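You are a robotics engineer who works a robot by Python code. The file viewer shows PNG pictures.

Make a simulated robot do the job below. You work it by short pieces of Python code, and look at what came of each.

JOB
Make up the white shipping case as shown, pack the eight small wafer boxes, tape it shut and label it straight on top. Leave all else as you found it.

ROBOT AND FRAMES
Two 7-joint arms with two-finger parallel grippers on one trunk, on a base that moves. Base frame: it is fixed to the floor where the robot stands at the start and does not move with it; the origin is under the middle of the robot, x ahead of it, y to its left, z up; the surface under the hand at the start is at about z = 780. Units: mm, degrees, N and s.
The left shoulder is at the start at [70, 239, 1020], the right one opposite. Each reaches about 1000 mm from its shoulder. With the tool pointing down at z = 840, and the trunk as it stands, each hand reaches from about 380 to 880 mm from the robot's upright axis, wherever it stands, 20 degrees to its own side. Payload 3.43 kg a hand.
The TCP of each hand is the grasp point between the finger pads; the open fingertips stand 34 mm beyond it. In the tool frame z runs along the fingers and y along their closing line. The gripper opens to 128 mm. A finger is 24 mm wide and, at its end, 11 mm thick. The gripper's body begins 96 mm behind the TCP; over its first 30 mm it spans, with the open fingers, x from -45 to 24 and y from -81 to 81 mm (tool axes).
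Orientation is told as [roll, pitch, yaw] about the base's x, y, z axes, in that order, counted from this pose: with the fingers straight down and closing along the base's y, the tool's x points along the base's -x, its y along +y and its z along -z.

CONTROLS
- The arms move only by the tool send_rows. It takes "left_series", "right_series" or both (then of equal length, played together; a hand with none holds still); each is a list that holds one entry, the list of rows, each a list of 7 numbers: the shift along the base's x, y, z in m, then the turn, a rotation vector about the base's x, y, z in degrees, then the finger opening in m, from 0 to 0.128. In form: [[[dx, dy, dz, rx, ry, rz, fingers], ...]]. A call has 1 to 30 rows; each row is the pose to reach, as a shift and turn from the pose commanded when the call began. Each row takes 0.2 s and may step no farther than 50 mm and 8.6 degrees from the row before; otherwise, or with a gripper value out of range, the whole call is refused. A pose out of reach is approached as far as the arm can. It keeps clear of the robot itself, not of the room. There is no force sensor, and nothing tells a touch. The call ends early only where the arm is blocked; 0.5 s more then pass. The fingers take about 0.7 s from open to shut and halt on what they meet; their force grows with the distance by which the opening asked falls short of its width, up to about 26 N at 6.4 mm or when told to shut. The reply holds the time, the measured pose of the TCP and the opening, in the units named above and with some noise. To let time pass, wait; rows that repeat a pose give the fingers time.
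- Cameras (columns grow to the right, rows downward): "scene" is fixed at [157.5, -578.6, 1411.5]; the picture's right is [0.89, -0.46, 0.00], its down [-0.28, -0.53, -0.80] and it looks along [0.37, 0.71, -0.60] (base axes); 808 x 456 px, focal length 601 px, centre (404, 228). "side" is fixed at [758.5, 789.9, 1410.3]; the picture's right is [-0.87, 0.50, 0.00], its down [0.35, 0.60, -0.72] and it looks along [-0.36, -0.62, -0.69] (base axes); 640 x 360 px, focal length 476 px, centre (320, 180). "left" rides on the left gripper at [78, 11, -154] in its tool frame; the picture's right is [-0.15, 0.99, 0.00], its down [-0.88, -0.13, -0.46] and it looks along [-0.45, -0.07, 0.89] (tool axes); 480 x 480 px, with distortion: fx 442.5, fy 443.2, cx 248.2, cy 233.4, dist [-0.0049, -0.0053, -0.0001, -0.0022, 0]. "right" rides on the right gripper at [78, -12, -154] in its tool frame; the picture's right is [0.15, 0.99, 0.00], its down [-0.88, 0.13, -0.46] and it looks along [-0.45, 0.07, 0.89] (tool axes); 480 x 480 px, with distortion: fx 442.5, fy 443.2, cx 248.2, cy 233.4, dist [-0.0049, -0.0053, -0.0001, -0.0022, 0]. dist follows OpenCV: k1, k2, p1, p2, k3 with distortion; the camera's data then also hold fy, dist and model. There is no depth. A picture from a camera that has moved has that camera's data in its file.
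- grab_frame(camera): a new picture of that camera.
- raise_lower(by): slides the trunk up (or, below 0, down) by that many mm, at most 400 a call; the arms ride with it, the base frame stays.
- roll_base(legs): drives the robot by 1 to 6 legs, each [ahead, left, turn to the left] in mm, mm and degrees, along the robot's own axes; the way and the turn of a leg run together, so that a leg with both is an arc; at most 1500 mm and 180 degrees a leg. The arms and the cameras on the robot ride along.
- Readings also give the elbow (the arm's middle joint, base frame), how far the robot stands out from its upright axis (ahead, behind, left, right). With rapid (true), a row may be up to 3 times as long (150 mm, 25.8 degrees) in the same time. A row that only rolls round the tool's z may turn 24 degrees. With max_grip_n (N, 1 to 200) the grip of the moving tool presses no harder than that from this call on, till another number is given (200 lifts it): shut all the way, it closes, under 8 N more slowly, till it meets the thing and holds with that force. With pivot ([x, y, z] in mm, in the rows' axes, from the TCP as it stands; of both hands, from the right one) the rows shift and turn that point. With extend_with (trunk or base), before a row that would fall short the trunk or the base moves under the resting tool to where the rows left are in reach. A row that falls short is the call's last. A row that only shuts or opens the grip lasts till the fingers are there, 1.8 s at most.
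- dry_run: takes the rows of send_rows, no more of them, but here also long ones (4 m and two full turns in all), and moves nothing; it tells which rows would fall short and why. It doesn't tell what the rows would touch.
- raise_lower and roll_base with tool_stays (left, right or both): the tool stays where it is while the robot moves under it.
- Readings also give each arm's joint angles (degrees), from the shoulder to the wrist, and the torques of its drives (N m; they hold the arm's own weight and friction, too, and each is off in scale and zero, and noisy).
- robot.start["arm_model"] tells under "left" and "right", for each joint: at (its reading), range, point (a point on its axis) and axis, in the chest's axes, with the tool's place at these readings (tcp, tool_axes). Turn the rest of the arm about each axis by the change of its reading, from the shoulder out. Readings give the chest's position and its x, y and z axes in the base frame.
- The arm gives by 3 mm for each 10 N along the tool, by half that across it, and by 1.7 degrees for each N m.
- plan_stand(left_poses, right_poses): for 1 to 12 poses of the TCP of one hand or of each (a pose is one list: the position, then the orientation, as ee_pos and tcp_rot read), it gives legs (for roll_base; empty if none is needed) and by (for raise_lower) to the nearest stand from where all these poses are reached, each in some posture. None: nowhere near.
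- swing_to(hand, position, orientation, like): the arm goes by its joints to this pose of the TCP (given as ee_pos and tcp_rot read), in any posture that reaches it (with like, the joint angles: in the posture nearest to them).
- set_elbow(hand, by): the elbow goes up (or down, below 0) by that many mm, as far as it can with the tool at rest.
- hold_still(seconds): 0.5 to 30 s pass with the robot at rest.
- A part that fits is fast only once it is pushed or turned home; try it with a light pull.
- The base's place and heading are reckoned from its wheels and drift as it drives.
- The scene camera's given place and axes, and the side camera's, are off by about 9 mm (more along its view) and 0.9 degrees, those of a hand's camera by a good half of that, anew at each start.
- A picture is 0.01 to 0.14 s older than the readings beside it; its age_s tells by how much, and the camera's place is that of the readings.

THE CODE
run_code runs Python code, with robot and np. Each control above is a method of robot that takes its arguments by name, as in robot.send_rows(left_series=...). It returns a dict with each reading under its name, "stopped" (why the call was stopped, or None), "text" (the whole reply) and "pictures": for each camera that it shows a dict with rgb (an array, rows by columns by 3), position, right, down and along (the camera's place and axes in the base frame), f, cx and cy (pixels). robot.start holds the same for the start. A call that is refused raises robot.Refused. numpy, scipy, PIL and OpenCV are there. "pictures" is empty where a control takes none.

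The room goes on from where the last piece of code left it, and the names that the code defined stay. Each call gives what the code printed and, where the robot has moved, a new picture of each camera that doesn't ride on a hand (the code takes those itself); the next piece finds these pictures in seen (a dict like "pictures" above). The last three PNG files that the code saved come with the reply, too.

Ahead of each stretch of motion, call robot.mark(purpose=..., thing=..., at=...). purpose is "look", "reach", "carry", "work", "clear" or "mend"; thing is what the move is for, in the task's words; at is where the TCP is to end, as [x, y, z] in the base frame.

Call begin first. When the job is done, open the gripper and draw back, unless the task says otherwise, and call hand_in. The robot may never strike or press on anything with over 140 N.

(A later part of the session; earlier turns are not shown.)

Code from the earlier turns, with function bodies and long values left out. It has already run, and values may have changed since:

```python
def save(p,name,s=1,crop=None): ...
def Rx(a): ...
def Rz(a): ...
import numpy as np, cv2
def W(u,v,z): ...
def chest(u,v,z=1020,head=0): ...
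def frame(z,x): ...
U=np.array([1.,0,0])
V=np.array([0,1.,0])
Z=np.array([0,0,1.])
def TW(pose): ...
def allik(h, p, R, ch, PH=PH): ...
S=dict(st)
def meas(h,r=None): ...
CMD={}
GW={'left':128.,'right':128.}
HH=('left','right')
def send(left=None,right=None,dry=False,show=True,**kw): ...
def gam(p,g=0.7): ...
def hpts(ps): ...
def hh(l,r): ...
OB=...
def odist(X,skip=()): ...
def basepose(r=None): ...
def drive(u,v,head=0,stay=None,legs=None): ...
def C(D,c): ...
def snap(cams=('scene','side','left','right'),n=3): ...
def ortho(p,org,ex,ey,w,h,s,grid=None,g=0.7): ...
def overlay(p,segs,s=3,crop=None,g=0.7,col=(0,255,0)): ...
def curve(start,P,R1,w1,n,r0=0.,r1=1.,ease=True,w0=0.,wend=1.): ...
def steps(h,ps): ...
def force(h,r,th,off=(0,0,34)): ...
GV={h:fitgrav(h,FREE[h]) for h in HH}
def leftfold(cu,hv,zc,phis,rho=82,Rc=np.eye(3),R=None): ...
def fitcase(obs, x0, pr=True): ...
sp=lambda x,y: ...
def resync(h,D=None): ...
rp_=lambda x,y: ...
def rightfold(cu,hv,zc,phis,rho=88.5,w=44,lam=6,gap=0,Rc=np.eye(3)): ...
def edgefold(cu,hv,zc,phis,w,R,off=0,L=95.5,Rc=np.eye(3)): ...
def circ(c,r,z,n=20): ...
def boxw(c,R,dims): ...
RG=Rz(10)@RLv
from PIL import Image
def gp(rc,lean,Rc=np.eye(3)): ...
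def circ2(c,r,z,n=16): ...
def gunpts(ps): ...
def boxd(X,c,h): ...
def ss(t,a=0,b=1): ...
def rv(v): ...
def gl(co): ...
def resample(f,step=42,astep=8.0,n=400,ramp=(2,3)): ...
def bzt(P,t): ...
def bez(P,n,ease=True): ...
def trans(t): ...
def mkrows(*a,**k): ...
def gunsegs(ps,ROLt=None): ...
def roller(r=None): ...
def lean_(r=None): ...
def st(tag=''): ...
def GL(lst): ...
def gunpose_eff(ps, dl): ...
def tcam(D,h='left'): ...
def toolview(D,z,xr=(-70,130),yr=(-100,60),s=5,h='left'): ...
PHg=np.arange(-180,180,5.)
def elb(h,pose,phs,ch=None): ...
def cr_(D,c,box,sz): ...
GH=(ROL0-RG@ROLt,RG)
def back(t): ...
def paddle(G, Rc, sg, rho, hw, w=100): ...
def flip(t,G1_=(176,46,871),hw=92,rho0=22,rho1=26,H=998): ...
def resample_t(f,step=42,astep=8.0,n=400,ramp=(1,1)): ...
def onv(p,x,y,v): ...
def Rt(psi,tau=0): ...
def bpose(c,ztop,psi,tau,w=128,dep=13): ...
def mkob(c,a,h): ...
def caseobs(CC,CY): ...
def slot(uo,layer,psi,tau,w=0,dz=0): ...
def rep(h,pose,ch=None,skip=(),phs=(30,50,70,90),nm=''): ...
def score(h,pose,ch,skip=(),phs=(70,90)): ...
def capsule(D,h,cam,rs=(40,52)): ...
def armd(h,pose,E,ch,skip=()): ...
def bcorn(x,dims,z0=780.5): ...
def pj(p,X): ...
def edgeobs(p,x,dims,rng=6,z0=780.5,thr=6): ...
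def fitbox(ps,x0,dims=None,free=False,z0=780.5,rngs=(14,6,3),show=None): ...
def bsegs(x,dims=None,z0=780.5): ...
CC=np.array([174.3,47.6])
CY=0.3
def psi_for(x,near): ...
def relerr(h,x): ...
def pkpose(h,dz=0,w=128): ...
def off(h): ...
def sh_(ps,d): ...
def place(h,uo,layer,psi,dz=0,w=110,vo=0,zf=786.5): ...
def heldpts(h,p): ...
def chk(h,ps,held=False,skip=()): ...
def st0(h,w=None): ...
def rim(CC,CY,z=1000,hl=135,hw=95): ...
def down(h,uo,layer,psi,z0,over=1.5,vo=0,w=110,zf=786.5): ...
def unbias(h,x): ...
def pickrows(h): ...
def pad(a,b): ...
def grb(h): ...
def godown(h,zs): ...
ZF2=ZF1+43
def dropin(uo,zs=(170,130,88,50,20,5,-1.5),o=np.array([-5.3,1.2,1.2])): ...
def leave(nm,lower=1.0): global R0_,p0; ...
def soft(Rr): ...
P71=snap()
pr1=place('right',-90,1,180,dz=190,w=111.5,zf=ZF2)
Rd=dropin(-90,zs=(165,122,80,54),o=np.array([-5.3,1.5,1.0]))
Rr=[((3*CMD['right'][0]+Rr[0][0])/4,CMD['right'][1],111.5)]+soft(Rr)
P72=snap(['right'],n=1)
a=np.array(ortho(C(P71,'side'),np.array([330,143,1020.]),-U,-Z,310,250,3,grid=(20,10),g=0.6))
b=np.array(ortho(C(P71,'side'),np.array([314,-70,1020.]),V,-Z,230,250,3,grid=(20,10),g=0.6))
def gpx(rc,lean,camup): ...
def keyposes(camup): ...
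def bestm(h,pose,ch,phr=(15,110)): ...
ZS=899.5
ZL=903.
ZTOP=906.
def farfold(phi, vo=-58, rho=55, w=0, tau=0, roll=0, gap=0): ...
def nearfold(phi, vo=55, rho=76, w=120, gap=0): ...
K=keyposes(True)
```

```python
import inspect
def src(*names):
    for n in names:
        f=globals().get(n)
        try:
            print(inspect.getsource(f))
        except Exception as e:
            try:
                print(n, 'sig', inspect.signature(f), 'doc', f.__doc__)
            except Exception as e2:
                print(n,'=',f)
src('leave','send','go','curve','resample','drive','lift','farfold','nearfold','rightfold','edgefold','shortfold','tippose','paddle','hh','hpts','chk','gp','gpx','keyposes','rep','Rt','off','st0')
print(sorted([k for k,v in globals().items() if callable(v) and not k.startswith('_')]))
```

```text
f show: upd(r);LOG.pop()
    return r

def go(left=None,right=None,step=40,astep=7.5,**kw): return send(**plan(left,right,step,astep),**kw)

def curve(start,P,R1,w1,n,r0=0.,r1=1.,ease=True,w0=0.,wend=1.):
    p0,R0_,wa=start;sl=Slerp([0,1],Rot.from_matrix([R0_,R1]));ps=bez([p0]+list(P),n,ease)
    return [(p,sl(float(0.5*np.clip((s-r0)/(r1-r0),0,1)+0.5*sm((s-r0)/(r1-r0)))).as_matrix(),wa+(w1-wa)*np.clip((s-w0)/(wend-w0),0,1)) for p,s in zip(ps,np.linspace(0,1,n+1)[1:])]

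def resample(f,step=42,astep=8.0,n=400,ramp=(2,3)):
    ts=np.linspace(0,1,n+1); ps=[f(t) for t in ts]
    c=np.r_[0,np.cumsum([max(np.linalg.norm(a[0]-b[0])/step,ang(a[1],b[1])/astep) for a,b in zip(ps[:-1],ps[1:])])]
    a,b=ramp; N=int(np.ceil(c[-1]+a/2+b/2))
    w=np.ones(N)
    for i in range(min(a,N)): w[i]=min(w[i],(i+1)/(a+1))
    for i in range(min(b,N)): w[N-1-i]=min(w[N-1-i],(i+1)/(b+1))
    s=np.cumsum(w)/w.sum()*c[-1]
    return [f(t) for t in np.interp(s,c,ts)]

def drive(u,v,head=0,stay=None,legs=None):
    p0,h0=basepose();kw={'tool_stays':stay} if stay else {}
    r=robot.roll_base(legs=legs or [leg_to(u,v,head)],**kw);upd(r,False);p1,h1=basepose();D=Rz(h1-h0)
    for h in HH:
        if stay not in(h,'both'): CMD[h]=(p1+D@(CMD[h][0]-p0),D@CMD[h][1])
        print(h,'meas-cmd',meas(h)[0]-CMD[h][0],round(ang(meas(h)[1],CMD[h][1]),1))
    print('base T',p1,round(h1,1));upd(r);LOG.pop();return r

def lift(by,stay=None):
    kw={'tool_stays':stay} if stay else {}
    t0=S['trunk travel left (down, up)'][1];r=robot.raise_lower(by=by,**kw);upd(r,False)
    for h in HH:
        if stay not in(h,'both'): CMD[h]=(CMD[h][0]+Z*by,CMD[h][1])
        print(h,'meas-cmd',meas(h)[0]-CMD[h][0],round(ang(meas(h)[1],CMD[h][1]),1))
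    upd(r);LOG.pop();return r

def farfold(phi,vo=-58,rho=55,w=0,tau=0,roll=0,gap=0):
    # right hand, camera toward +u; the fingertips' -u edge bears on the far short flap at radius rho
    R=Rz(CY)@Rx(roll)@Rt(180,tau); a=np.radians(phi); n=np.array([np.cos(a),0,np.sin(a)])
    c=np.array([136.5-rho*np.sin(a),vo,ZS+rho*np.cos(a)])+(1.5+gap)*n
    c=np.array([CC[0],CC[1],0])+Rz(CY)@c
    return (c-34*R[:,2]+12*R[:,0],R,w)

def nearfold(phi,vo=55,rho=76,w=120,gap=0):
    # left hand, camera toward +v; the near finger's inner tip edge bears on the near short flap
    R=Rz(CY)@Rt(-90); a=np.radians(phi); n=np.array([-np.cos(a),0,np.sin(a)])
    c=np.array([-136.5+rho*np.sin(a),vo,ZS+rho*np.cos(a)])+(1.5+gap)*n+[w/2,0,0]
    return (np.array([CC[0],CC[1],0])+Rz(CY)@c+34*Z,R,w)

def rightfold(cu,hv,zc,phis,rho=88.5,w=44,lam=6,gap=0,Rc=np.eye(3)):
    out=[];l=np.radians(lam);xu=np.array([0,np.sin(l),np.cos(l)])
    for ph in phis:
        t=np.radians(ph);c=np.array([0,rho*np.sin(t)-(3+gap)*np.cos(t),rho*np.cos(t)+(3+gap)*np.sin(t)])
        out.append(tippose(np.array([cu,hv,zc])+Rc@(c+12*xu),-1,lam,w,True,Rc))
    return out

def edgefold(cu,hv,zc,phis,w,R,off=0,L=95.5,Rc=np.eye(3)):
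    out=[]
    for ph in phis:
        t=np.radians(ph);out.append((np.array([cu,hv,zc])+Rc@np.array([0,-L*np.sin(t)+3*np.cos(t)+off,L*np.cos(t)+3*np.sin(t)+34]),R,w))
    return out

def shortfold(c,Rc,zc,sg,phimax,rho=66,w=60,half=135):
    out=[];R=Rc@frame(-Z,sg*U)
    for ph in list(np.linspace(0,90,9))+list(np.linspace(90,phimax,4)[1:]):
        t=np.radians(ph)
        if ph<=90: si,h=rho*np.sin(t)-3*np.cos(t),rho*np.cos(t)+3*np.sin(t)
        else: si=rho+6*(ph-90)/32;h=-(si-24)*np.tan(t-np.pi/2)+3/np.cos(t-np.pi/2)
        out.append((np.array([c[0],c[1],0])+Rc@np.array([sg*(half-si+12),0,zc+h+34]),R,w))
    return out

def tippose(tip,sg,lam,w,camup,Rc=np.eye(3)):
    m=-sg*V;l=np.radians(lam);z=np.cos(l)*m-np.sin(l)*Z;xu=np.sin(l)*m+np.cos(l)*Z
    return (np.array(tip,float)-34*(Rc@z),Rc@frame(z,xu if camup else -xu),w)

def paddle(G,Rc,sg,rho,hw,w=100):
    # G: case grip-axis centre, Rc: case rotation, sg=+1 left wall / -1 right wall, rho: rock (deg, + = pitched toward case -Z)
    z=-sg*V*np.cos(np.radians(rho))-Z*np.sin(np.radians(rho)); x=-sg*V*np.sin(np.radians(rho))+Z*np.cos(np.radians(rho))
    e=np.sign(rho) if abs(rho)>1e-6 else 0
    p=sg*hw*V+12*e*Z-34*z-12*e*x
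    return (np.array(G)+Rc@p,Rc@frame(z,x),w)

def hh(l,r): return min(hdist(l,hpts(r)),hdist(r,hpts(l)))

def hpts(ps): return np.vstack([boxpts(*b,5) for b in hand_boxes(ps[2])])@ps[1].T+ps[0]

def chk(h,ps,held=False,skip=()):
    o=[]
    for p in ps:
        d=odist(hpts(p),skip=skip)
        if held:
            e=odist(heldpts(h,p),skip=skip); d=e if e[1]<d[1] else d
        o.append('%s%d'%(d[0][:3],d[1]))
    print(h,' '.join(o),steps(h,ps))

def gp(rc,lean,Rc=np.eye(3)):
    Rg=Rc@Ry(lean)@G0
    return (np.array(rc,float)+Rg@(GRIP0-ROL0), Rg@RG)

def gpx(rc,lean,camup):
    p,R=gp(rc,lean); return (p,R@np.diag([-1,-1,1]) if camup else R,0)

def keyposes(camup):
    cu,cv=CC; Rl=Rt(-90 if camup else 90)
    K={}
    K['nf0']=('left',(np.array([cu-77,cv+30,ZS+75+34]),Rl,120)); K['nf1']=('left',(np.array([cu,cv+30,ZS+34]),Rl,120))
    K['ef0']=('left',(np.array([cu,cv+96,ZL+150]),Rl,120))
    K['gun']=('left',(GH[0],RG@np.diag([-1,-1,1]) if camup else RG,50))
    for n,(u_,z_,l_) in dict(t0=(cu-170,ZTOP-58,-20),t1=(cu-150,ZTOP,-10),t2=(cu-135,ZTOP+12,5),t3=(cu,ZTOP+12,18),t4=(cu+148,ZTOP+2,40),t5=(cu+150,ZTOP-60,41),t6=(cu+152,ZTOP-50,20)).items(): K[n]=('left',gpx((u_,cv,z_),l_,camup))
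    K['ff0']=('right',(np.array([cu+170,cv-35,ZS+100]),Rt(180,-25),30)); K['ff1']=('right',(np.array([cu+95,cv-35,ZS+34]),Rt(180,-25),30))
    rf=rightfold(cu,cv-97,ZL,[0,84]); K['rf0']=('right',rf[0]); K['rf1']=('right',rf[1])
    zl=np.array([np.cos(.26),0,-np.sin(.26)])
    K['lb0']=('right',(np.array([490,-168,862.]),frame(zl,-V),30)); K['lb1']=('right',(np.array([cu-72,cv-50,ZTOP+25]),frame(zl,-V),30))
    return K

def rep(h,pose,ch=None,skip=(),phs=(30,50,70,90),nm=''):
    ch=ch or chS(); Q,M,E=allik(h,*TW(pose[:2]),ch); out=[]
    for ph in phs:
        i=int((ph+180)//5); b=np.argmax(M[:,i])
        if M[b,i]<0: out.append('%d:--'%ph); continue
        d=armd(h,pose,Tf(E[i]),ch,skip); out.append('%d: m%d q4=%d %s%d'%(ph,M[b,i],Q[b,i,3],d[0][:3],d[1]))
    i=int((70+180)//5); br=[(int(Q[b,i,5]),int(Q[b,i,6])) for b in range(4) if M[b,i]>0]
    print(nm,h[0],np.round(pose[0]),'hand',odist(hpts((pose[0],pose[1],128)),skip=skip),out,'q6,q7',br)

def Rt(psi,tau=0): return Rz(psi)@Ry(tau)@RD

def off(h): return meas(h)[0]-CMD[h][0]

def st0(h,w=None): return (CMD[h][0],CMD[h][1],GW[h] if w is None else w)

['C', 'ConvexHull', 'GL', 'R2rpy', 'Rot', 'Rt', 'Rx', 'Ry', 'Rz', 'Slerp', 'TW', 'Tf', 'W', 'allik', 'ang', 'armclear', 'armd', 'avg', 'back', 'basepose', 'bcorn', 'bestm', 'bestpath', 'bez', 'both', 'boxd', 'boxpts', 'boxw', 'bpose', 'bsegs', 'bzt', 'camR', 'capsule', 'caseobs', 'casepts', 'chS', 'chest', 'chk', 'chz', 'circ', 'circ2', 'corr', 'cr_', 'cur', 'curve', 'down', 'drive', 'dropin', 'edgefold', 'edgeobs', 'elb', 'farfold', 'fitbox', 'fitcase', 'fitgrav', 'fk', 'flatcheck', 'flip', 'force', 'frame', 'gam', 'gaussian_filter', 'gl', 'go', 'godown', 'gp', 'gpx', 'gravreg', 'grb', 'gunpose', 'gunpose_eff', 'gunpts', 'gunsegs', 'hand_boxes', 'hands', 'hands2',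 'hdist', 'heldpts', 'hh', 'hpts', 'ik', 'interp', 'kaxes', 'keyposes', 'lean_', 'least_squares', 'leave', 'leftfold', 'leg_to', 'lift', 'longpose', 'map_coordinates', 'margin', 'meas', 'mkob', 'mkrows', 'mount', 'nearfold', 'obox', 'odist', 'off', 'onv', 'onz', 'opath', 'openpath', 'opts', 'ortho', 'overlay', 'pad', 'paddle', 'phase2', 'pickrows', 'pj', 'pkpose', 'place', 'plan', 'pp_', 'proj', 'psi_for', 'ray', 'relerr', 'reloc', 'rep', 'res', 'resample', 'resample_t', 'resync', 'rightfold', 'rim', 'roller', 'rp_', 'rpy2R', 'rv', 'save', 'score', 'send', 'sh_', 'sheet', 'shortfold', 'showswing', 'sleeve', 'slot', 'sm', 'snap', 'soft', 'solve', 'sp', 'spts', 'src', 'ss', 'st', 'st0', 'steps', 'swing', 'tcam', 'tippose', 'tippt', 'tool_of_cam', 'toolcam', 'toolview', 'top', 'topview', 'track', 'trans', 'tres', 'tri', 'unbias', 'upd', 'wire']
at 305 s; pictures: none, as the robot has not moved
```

```python
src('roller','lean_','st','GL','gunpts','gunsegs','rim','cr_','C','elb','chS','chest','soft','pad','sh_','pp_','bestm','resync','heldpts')
print(S.keys())
for h in HH: print(h,meas(h)[0],CMD[h][0],GW[h])
print(basepose()); print(OB.keys())
```

```text
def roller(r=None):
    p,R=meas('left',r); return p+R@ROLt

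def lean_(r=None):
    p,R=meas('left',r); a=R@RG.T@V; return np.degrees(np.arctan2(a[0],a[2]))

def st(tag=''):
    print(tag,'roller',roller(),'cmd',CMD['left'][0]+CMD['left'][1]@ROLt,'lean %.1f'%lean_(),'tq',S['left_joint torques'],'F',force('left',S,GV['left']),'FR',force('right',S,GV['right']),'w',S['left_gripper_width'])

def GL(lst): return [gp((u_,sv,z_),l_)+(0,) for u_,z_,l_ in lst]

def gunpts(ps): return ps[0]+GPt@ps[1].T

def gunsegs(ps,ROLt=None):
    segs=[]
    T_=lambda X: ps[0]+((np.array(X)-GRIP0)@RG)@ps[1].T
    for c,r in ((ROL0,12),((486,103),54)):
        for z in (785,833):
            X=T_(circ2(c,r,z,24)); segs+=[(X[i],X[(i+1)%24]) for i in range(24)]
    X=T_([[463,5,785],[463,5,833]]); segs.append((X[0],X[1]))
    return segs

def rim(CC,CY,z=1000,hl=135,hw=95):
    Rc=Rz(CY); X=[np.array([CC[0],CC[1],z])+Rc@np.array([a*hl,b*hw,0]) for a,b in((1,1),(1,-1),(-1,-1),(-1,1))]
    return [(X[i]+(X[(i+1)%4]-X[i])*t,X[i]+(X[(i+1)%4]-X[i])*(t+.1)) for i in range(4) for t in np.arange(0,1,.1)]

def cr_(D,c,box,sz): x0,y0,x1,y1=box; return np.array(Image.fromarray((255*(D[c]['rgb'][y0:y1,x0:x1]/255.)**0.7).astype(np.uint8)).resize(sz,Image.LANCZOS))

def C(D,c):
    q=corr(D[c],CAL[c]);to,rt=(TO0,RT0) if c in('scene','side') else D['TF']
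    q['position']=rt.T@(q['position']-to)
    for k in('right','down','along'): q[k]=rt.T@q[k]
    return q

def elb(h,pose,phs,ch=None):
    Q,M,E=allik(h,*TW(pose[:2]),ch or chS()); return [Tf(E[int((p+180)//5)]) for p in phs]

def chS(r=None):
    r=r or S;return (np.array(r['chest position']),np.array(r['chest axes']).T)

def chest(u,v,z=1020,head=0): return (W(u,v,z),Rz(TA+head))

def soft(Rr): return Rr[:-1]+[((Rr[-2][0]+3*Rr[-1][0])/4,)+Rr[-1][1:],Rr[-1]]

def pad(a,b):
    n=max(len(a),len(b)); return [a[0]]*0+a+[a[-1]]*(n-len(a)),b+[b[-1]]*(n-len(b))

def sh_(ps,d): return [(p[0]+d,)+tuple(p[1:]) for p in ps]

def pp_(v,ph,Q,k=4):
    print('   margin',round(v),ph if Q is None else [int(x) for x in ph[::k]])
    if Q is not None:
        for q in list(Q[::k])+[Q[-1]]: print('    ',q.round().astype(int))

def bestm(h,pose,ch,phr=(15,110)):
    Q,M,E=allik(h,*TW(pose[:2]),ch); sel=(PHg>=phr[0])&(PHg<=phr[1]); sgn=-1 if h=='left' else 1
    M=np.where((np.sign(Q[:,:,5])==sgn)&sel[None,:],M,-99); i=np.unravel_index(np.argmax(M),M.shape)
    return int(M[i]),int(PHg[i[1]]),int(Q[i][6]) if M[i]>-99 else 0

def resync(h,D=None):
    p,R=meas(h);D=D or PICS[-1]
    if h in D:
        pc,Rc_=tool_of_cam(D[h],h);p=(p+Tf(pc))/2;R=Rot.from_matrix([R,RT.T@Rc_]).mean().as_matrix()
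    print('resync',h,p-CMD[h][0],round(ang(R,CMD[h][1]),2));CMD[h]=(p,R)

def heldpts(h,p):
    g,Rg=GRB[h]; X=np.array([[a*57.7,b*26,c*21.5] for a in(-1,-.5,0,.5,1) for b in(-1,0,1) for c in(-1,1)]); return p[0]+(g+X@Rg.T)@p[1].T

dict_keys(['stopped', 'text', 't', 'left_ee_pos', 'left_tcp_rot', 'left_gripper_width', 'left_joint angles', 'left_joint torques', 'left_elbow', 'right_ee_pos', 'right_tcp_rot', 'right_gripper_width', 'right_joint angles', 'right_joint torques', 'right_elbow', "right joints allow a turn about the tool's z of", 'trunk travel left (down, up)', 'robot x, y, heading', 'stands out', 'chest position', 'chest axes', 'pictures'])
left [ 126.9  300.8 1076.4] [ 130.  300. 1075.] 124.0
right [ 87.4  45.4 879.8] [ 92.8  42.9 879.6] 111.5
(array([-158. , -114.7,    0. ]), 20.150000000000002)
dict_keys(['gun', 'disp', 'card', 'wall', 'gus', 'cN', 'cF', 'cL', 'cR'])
at 305 s; pictures: none, as the robot has not moved
```

```python
up=leave('wafer box 8',0)
print(S['right_gripper_width'])
p0,R0_=CMD['right']
rows=up+[(p0+[4,0,165],R0_,125),(p0+[10,0,185],R0_,125),(p0+[12,0,190],R0_,125)]
chk('right',rows)
send(right=rows)
P73=snap()
save([gam(P73['right'],0.7),gam(P73['left'],0.7)],'a.png') if False else None
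```

```text
!! off right [-6.1 -0.2 -1.3] 0.4
125.5
right cR8 cR8 cR8 cR17 cR20 cR34 cR38 (np.float64(43.0), np.float64(0.0))
t 307.2 stopped: None | base [177.3, 91.7, 37.2] chest z 1378.8
  left T [ 126.9  300.7 1076.4] z [-0.01, -0.0, -1.0] x [-0.0, 1.0, 0.0] w 125.4 q [ 79  62 -90 137  80 -88 -34]
  right T [ 101.5   43.5 1069.6] z [-0.14, 0.0, -0.99] x [0.99, 0.01, -0.14] w 125.5 q [  91    4 -105  131  -94   71  145]
at 307 s; pictures: scene, side
```

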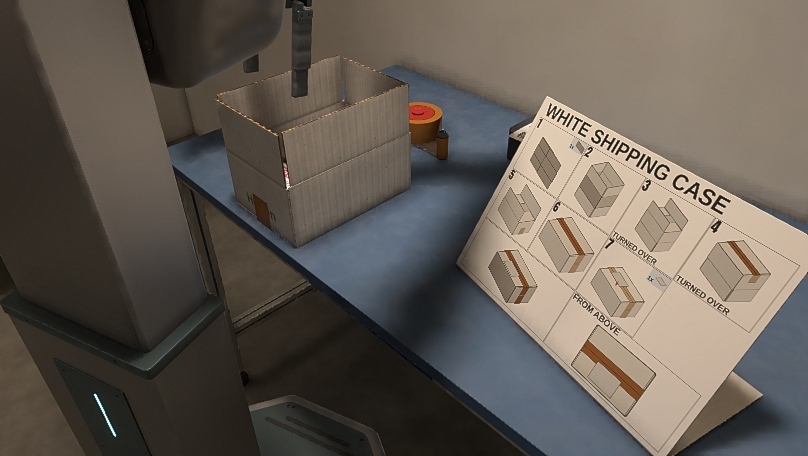

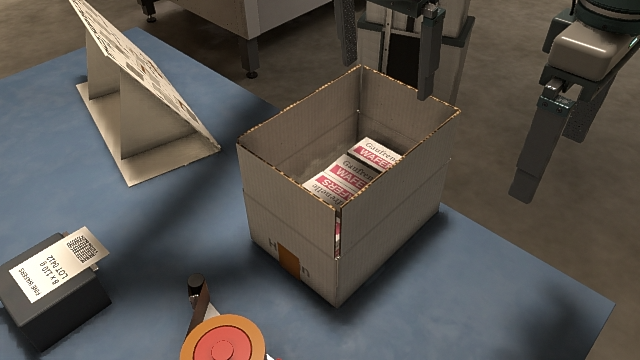

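```python
a=overlay(C(P73,'right'),rim(CC,CY,997),2); b=overlay(C(P73,'left'),rim(CC,CY,997),2)
save(np.hstack([a,b]),'a.png')
cu,cv=CC
for stand in [(-320,-170,1330,0),(-310,-170,1330,0),(-310,-170,1378,0),(-300,-150,1378,0),(-280,-150,1378,5)]:
    ch=chest(*stand)
    print(stand)
    o=[]
    for n,h,ps in [('rnow','right',CMD['right']),('lnow','left',CMD['left']),('ff0','right',farfold(0,-62)),('ff90','right',farfold(90,-62)),('nf0','left',nearfold(0,72)),('nf90','left',nearfold(90,72))]+[(k,)+v for k,v in keyposes(True).items() if k[:2] in('ef','gu','t0','t1','t2','t3','t4','t5','t6','rf')]:
        o.append('%s%s'%(n,bestm(h,ps,ch)))
    print('  ',' '.join(o))
```

```text
(-320, -170, 1330, 0)
   rnow(11, 90, 98) lnow(24, 110, -51) ff0(12, 85, 65) ff90(16, 80, 74) nf0(9, 75, -20) nf90(26, 85, -28) ef0(22, 90, -28) gun(29, 15, -84) t0(20, 45, 94) t1(17, 30, 121) t2(24, 35, 134) t3(34, 45, 133) t4(-99, -180, 0) t5(-99, -180, 0) t6(22, 55, 109) rf0(40, 35, -62) rf1(43, 75, -116)
(-310, -170, 1330, 0)
   rnow(11, 90, 100) lnow(23, 110, -51) ff0(13, 85, 67) ff90(16, 80, 76) nf0(7, 70, -21) nf90(24, 85, -27) ef0(20, 85, -28) gun(35, 65, -69) t0(19, 50, 91) t1(16, 30, 121) t2(22, 30, 137) t3(34, 45, 133) t4(-99, -180, 0) t5(-99, -180, 0) t6(24, 55, 110) rf0(38, 30, -60) rf1(43, 75, -117)
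(-310, -170, 1378, 0)
   rnow(11, 80, 99) lnow(23, 90, -51) ff0(12, 80, 65) ff90(15, 75, 73) nf0(9, 70, -25) nf90(28, 85, -29) ef0(21, 85, -29) gun(18, 15, -85) t0(26, 60, 80) t1(22, 40, 109) t2(27, 40, 125) t3(33, 45, 127) t4(-99, -180, 0) t5(-99, -180, 0) t6(19, 60, 101) rf0(44, 45, -73) rf1(41, 75, -126)
(-300, -150, 1378, 0)
   rnow(14, 80, 101) lnow(20, 85, -48) ff0(16, 80, 68) ff90(19, 75, 75) nf0(7, 70, -20) nf90(26, 85, -25) ef0(19, 85, -25) gun(30, 15, -82) t0(24, 55, 82) t1(19, 35, 111) t2(24, 35, 128) t3(35, 45, 129) t4(-99, -180, 0) t5(-99, -180, 0) t6(24, 55, 105) rf0(42, 35, -70) rf1(44, 75, -125)
(-280, -150, 1378, 5)
   rnow(18, 80, 108) lnow(20, 85, -47) ff0(25, 85, 76) ff90(26, 80, 83) nf0(8, 70, -20) nf90(26, 85, -24) ef0(19, 85, -24) gun(30, 25, -79) t0(23, 55, 82) t1(19, 35, 111) t2(24, 35, 128) t3(36, 45, 129) t4(-99, -180, 0) t5(-99, -180, 0) t6(25, 55, 105) rf0(36, 20, -68) rf1(50, 70, -118)
at 307 s; pictures: a.png
```

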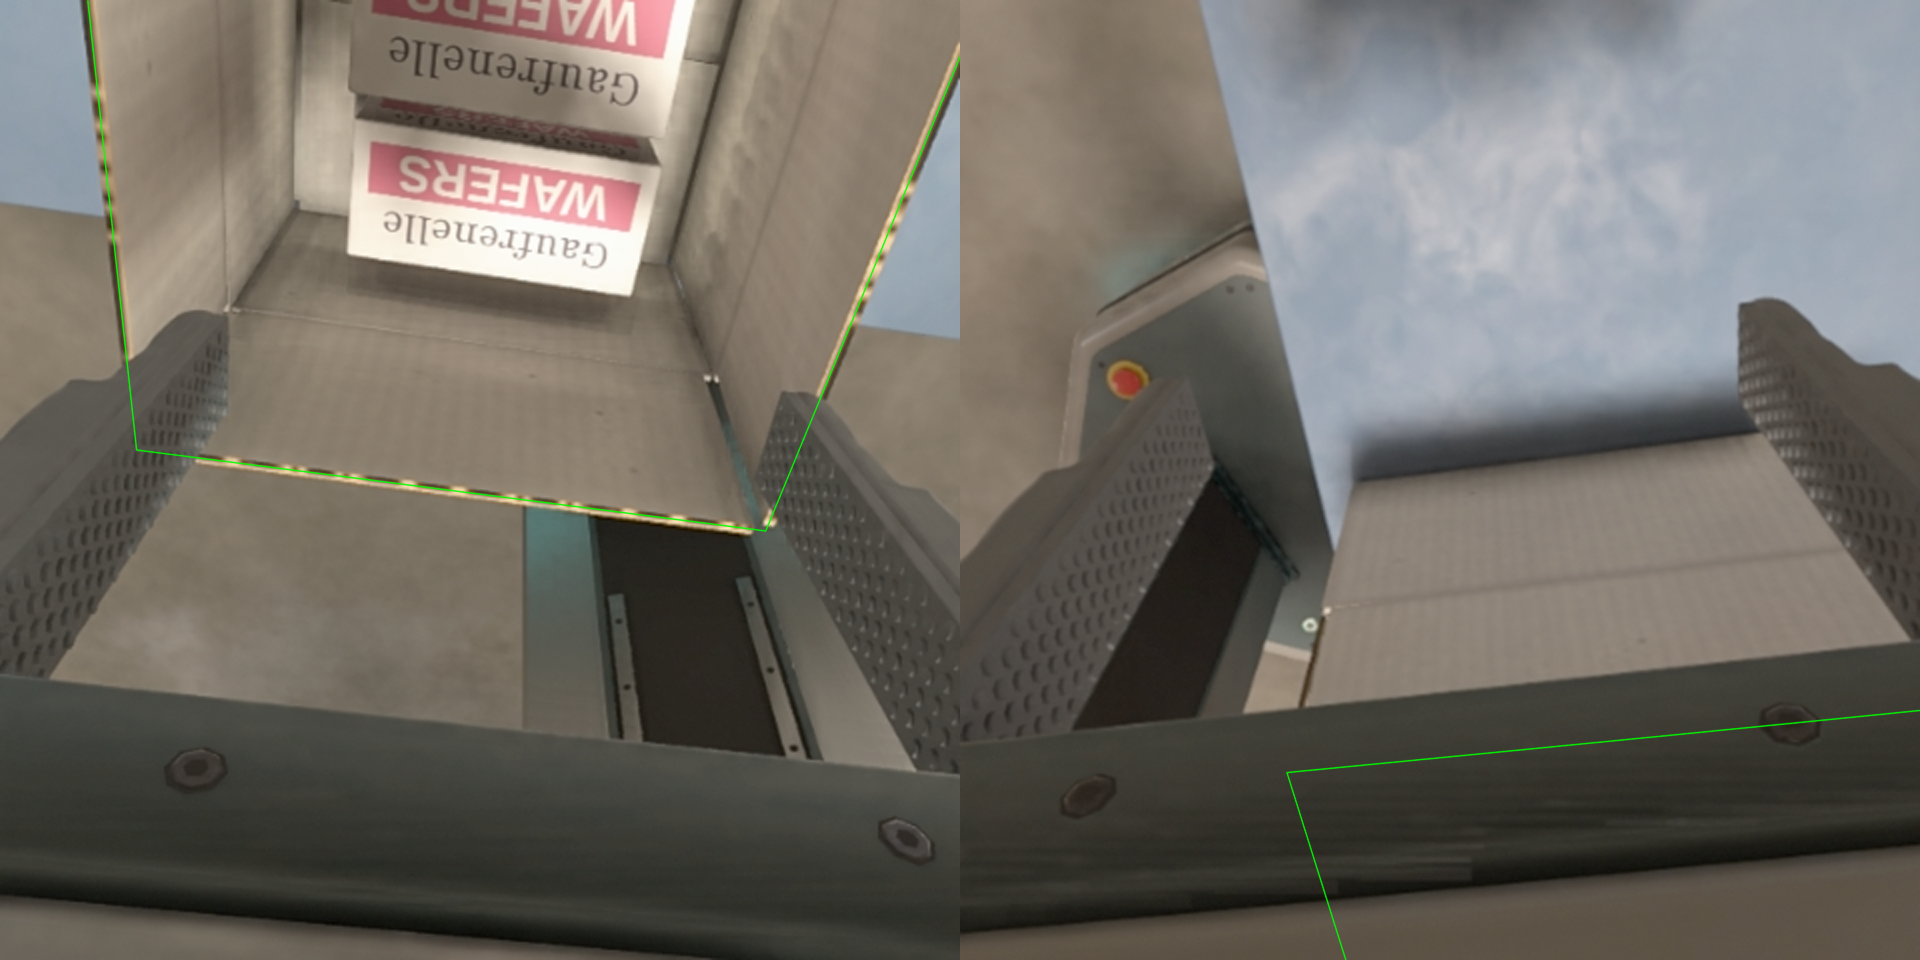

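```python
print(S['trunk travel left (down, up)'])
robot.mark(purpose='reach',thing='top short flaps of the case',at=W(*farfold(0,-62)[0]).tolist())
drive(-300,-155,0,stay='both')
P74=snap()
a=overlay(C(P74,'right'),rim(CC,CY,997),2); b=overlay(C(P74,'left'),rim(CC,CY,997)+rim(CC,CY,781,138,98.5),2)
save(np.hstack([a,b]),'a.png')
```

```text
[-860.0, 80.0]
left meas-cmd [-5.7  2.2  1. ] 0.6
right meas-cmd [-3.9  1.9  0.1] 0.5
base T [-306.2 -152.7    0. ] 0.2
t 310.9 stopped: None | base [46.7, 11.9, 17.3] chest z 1380.0
  left T [ 124.3  302.2 1076. ] z [-0.0, -0.01, -1.0] x [-0.01, 1.0, -0.01] w 125.4 q [ 79  81 -89 125  83 -83 -46]
  right T [ 101.    44.8 1069.7] z [-0.14, 0.0, -0.99] x [0.99, 0.01, -0.14] w 125.5 q [  90  -10 -102   95  -84   76  102]
at 311 s; pictures: scene, side, a.png
```

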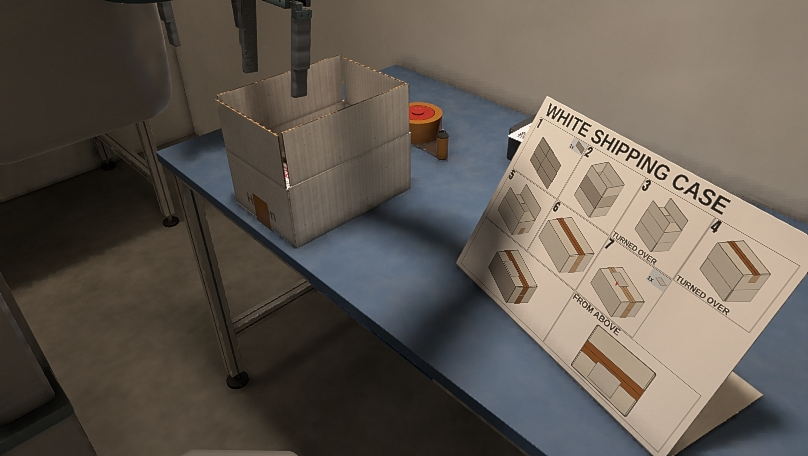

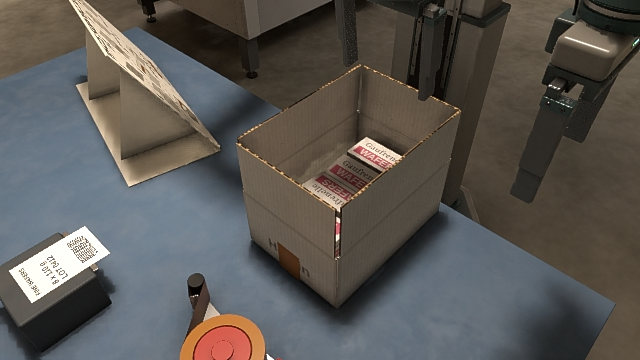

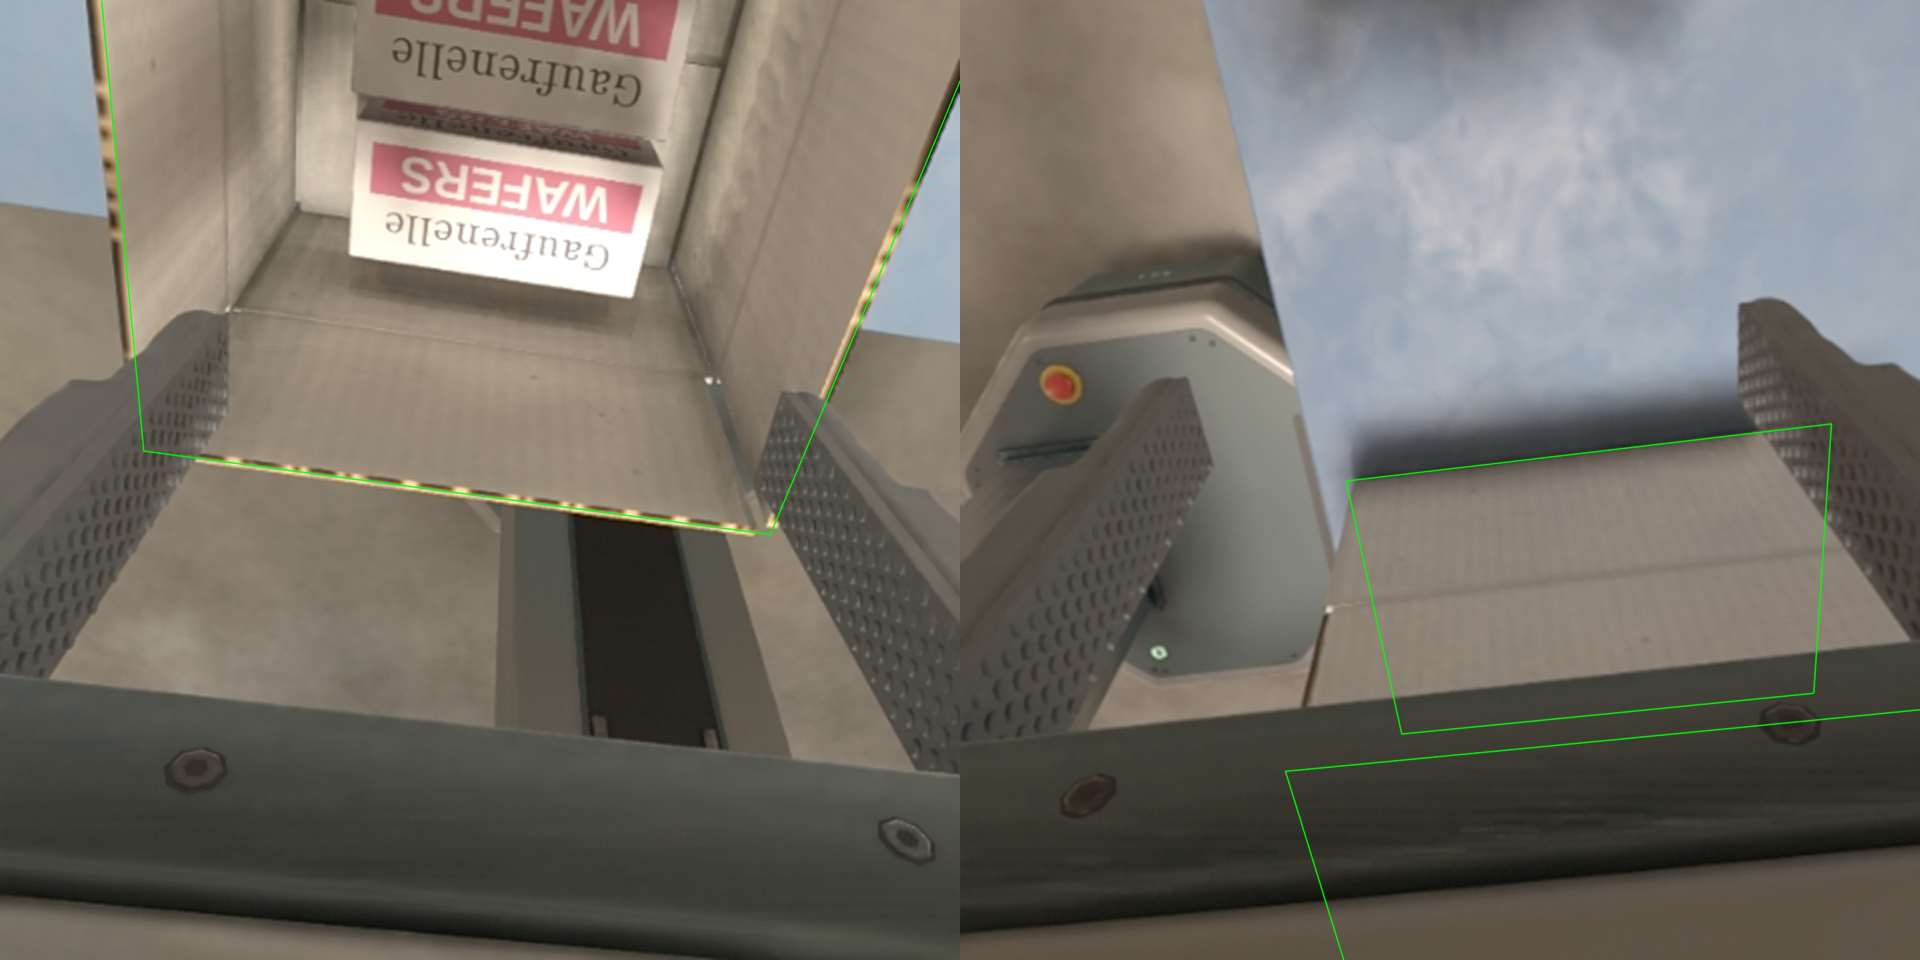

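```python
CC=np.array([175.3,48.8]); caseobs(CC,CY)
FF=lambda ph,gap=0: farfold(ph,vo=-56,rho=55,roll=6,gap=gap)
NF=lambda ph,gap=0: nearfold(ph,vo=74,rho=76,w=120,gap=gap)
eR=FF(0,9); eL=NF(0,7)
n=13
RR=curve(st0('right'),[(230,20,1085),(350,-8,1110),eR[0]+[4,0,60],eR[0]],eR[1],0,n,wend=0.7)
LL=curve(st0('left'),[(115,260,1078),(92,125,1100),eL[0]+[0,0,45],eL[0]],eL[1],120,n)
chk('right',RR); chk('left',LL); print([round(hh(l,r)) for l,r in zip(LL,RR)])
phR=[0,7,16,27,39,51,63,74,83,88,90,90,90,90,90,90]
phL=[None,None,None,None,0,6,14,24,35,46,57,67,76,83,88,90]
FR_=[FF(p) for p in phR]; FL_=[NF(p) if p is not None else NF(0,7) for p in phL]
chk('right',FR_,skip=('cF',)); chk('left',FL_,skip=('cN','cF')); print([round(hh(l,r)) for l,r in zip(FL_,FR_)])
send(left=LL+FL_,right=RR+FR_,dry=True);
```

```text
right cR41 cR45 cR48 cR52 cR55 cR57 cR57 cF45 cF32 cF12 cF10 cF10 cF9 (np.float64(30.8), np.float64(1.0))
left cL139 cL127 cL113 cL97 cL80 cL63 cL49 cL39 cL29 cL14 cL8 cL9 cL9 (np.float64(22.6), np.float64(0.0))
[122, 114, 103, 91, 79, 67, 70, 89, 110, 121, 122, 121, 120]
right cR14 cR14 cR14 cR14 cR14 cR12 cR12 cR10 cR10 cR10 cR10 cR10 cR10 cR10 cR10 cR10 (np.float64(241.1), np.float64(10.0))
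left cL9 cL9 cL9 cL9 cL9 cL9 cL9 cL9 cL9 cL9 cL9 cL9 cL9 cL9 cL9 cL9 (np.float64(193.5), np.float64(0.3))
[111, 104, 96, 86, 70, 55, 41, 31, 25, 22, 21, 20, 19, 18, 18, 18]
every row is in reach
at 311 s; pictures: scene, side
```

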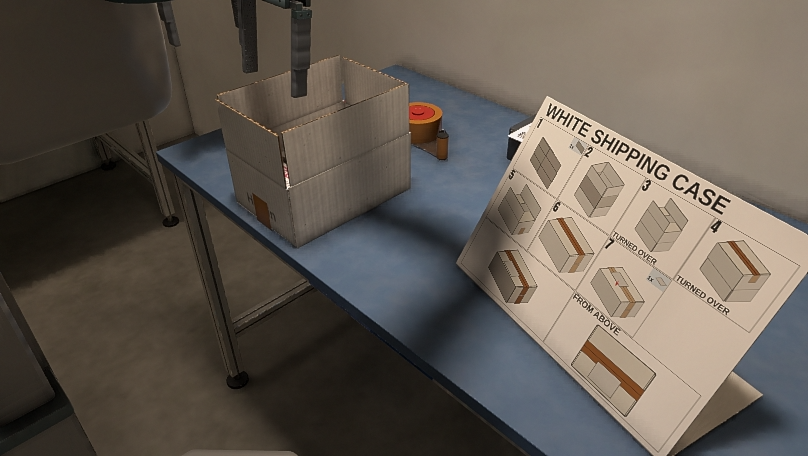

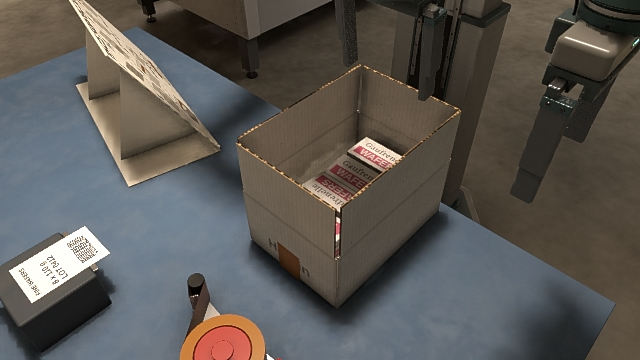

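```python
eR=FF(0,13); eL=NF(0,6); eL=(eL[0]+[0,-1.5,0],eL[1],eL[2])
n=12
RR=curve(st0('right'),[(230,20,1085),(358,-8,1110),eR[0]+[4,0,60],eR[0]],eR[1],0,n,wend=0.7)
LL=curve(st0('left'),[(115,260,1078),(92,122,1100),eL[0]+[0,0,45],eL[0]],eL[1],120,n)
robot.mark(purpose='reach',thing='top short flaps of the case',at=W(*eR[0]).tolist())
send(left=LL,right=RR)
print(off('left'),off('right'))
P75=snap()
a=overlay(C(P75,'right'),rim(CC,CY,995,138,98)+rim(CC,CY,781,138,98.5),2); b=overlay(C(P75,'left'),rim(CC,CY,997)+rim(CC,CY,ZS),2)
save(np.hstack([a,b]),'a.png')
```

```text
!! off left [-5.7  0.6  2.6] 0.4
t 313.9 stopped: None | base [46.7, 12.0, 17.3] chest z 1377.8
  left T [  85.3  121.5 1012.1] z [-0.0, -0.0, -1.0] x [-0.01, 1.0, -0.0] w 120.0 q [ 71  60 -93 139  69 -84 -10]
  right T [335.4  -8.5 986.8] z [-0.0, 0.1, -0.99] x [1.0, 0.01, -0.0] w 0.0 q [  82   -4 -103   64  -90   70   68]
[-5.7  0.6  2.6] [-3.3  1.4 -1.5]
at 314 s; pictures: scene, side, a.png
```

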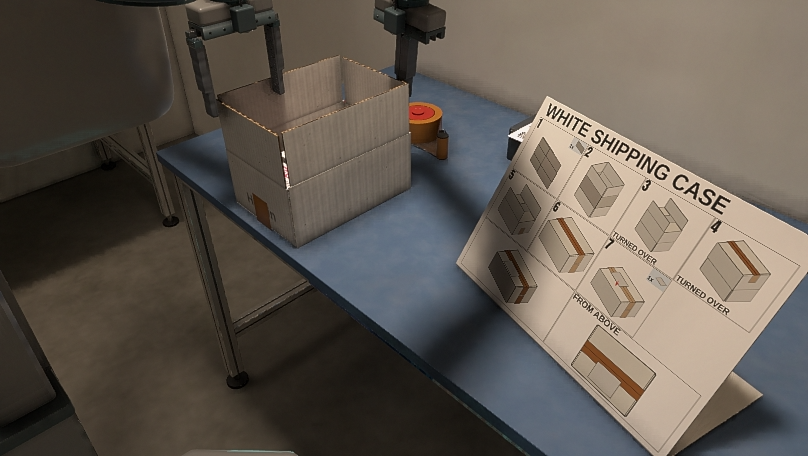

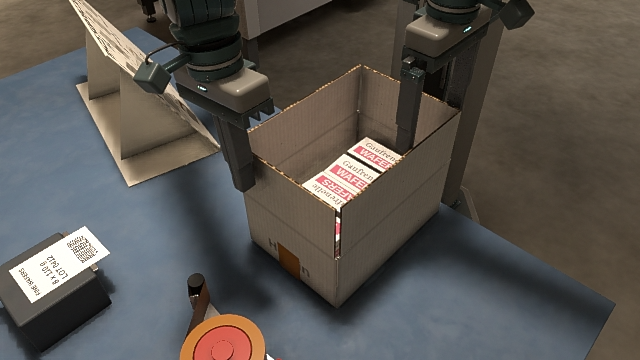

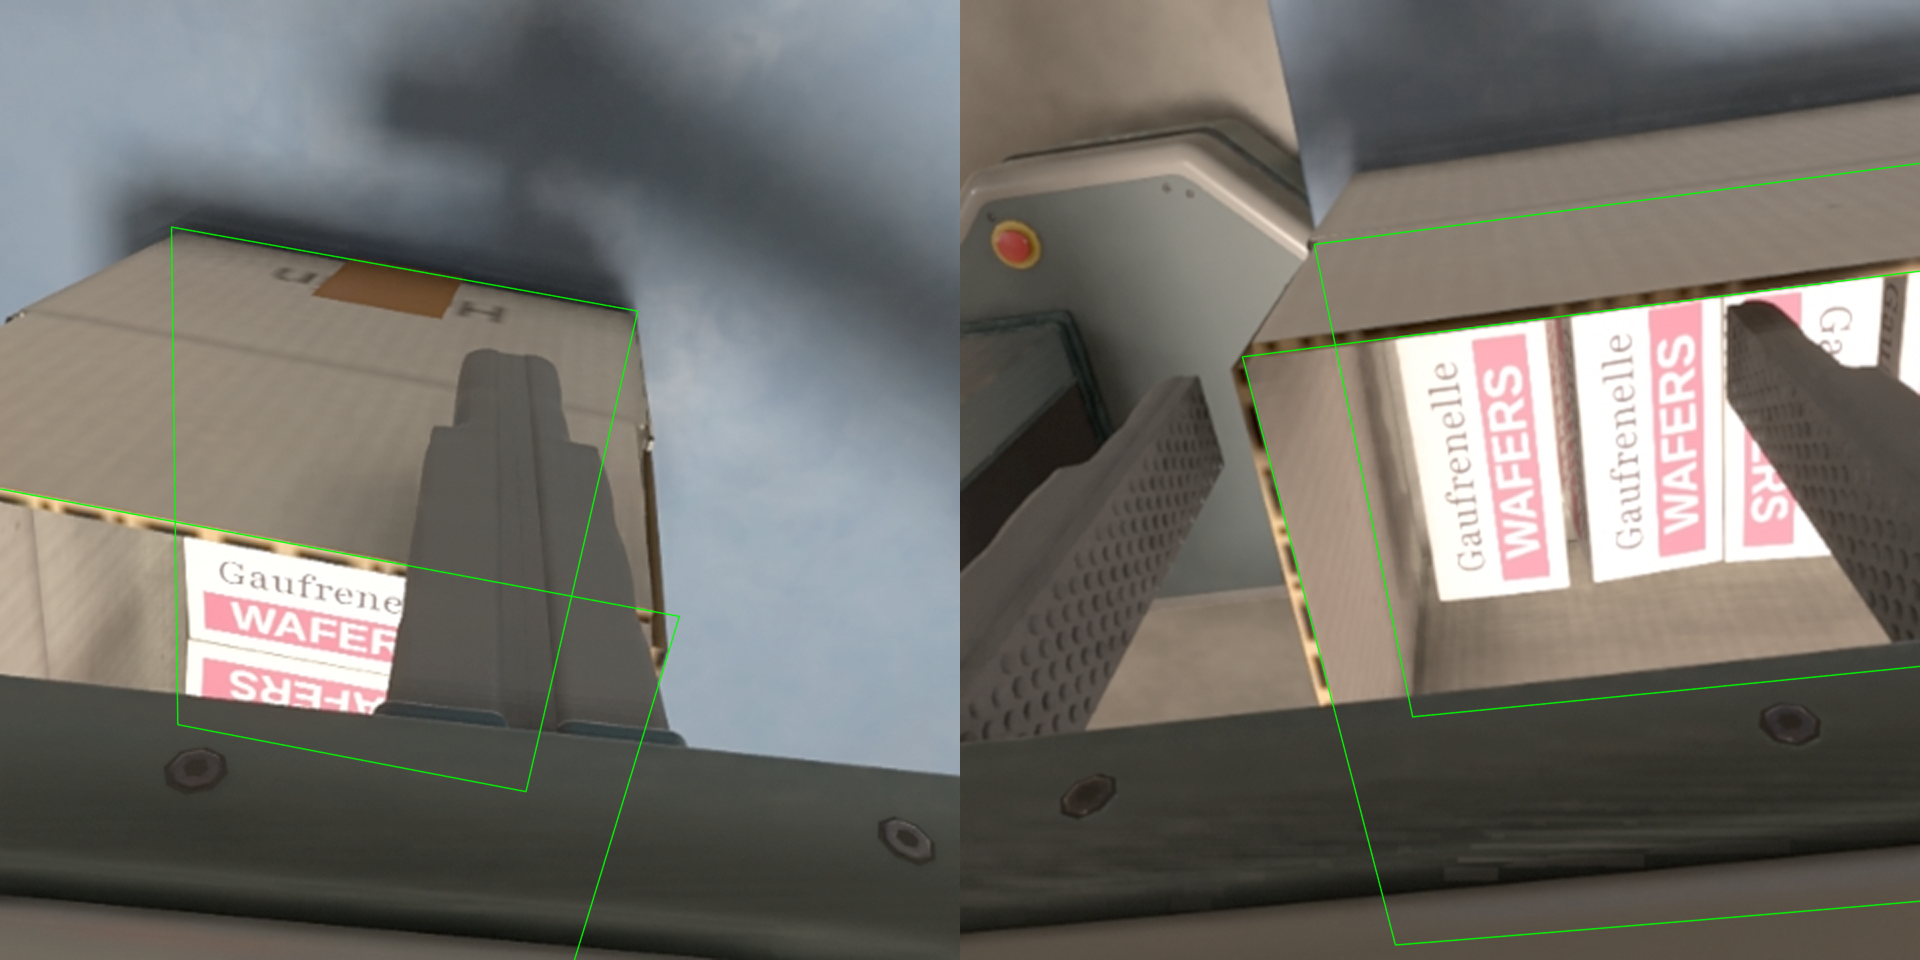

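```python
oL=np.array([5.,-0.8,-2.6]); oR=np.array([2.,-1.4,0.7])
phR=[(0,5),(3,0),(12,0),(24,0),(37,0),(50,0),(63,0),(75,0),(85,0),(90,0),(91,0),(91,0),(91,0),(91,0),(91,0),(91,0)]
phL=[(0,6),(0,5),(0,3),(0,0),(5,0),(12,0),(21,0),(31,0),(42,0),(53,0),(64,0),(74,0),(82,0),(88,0),(90.5,0),(91,0)]
FR_=sh_([FF(*p) for p in phR],oR); FL_=sh_([NF(*p) for p in phL],oL)
print(steps('left',FL_),steps('right',FR_))
robot.mark(purpose='work',thing='top short flaps of the case',at=W(*FL_[-1][0]).tolist())
send(left=FL_,right=FR_)
print(off('left'),off('right'),force('left',S,GV['left']),force('right',S,GV['right']))
P76=snap()
a=overlay(C(P76,'right'),rim(CC,CY,ZS,138,98)+rim(CC,CY,781,138,98.5),2); b=overlay(C(P76,'left'),rim(CC,CY,997)+rim(CC,CY,ZS),2)
save(np.hstack([a,b]),'a.png')
```

```text
(np.float64(14.6), np.float64(0.0)) (np.float64(12.5), np.float64(0.0))
!! off left [-6.4 -4.8  6. ] 1.4
!! off right [-6.2  1.1  0.3] 0.8
t 317.5 stopped: None | base [46.8, 11.9, 17.3] chest z 1377.5
  left T [173.  117.1 937.1] z [0.01, -0.02, -1.0] x [0.01, 1.0, -0.02] w 119.8 q [ 67  53 -95 118  66 -76 -22]
  right T [264.9 -10.6 934.9] z [0.0, 0.11, -0.99] x [1.0, 0.01, 0.0] w 0.0 q [  79   -2 -107   76  -97   65   80]
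[-6.4 -4.8  6. ] [-6.2  1.1  0.3] [ 1.9  8.7 -7.4] [ 1.2 -2.7 -4.3]
at 318 s; pictures: scene, side, a.png
```

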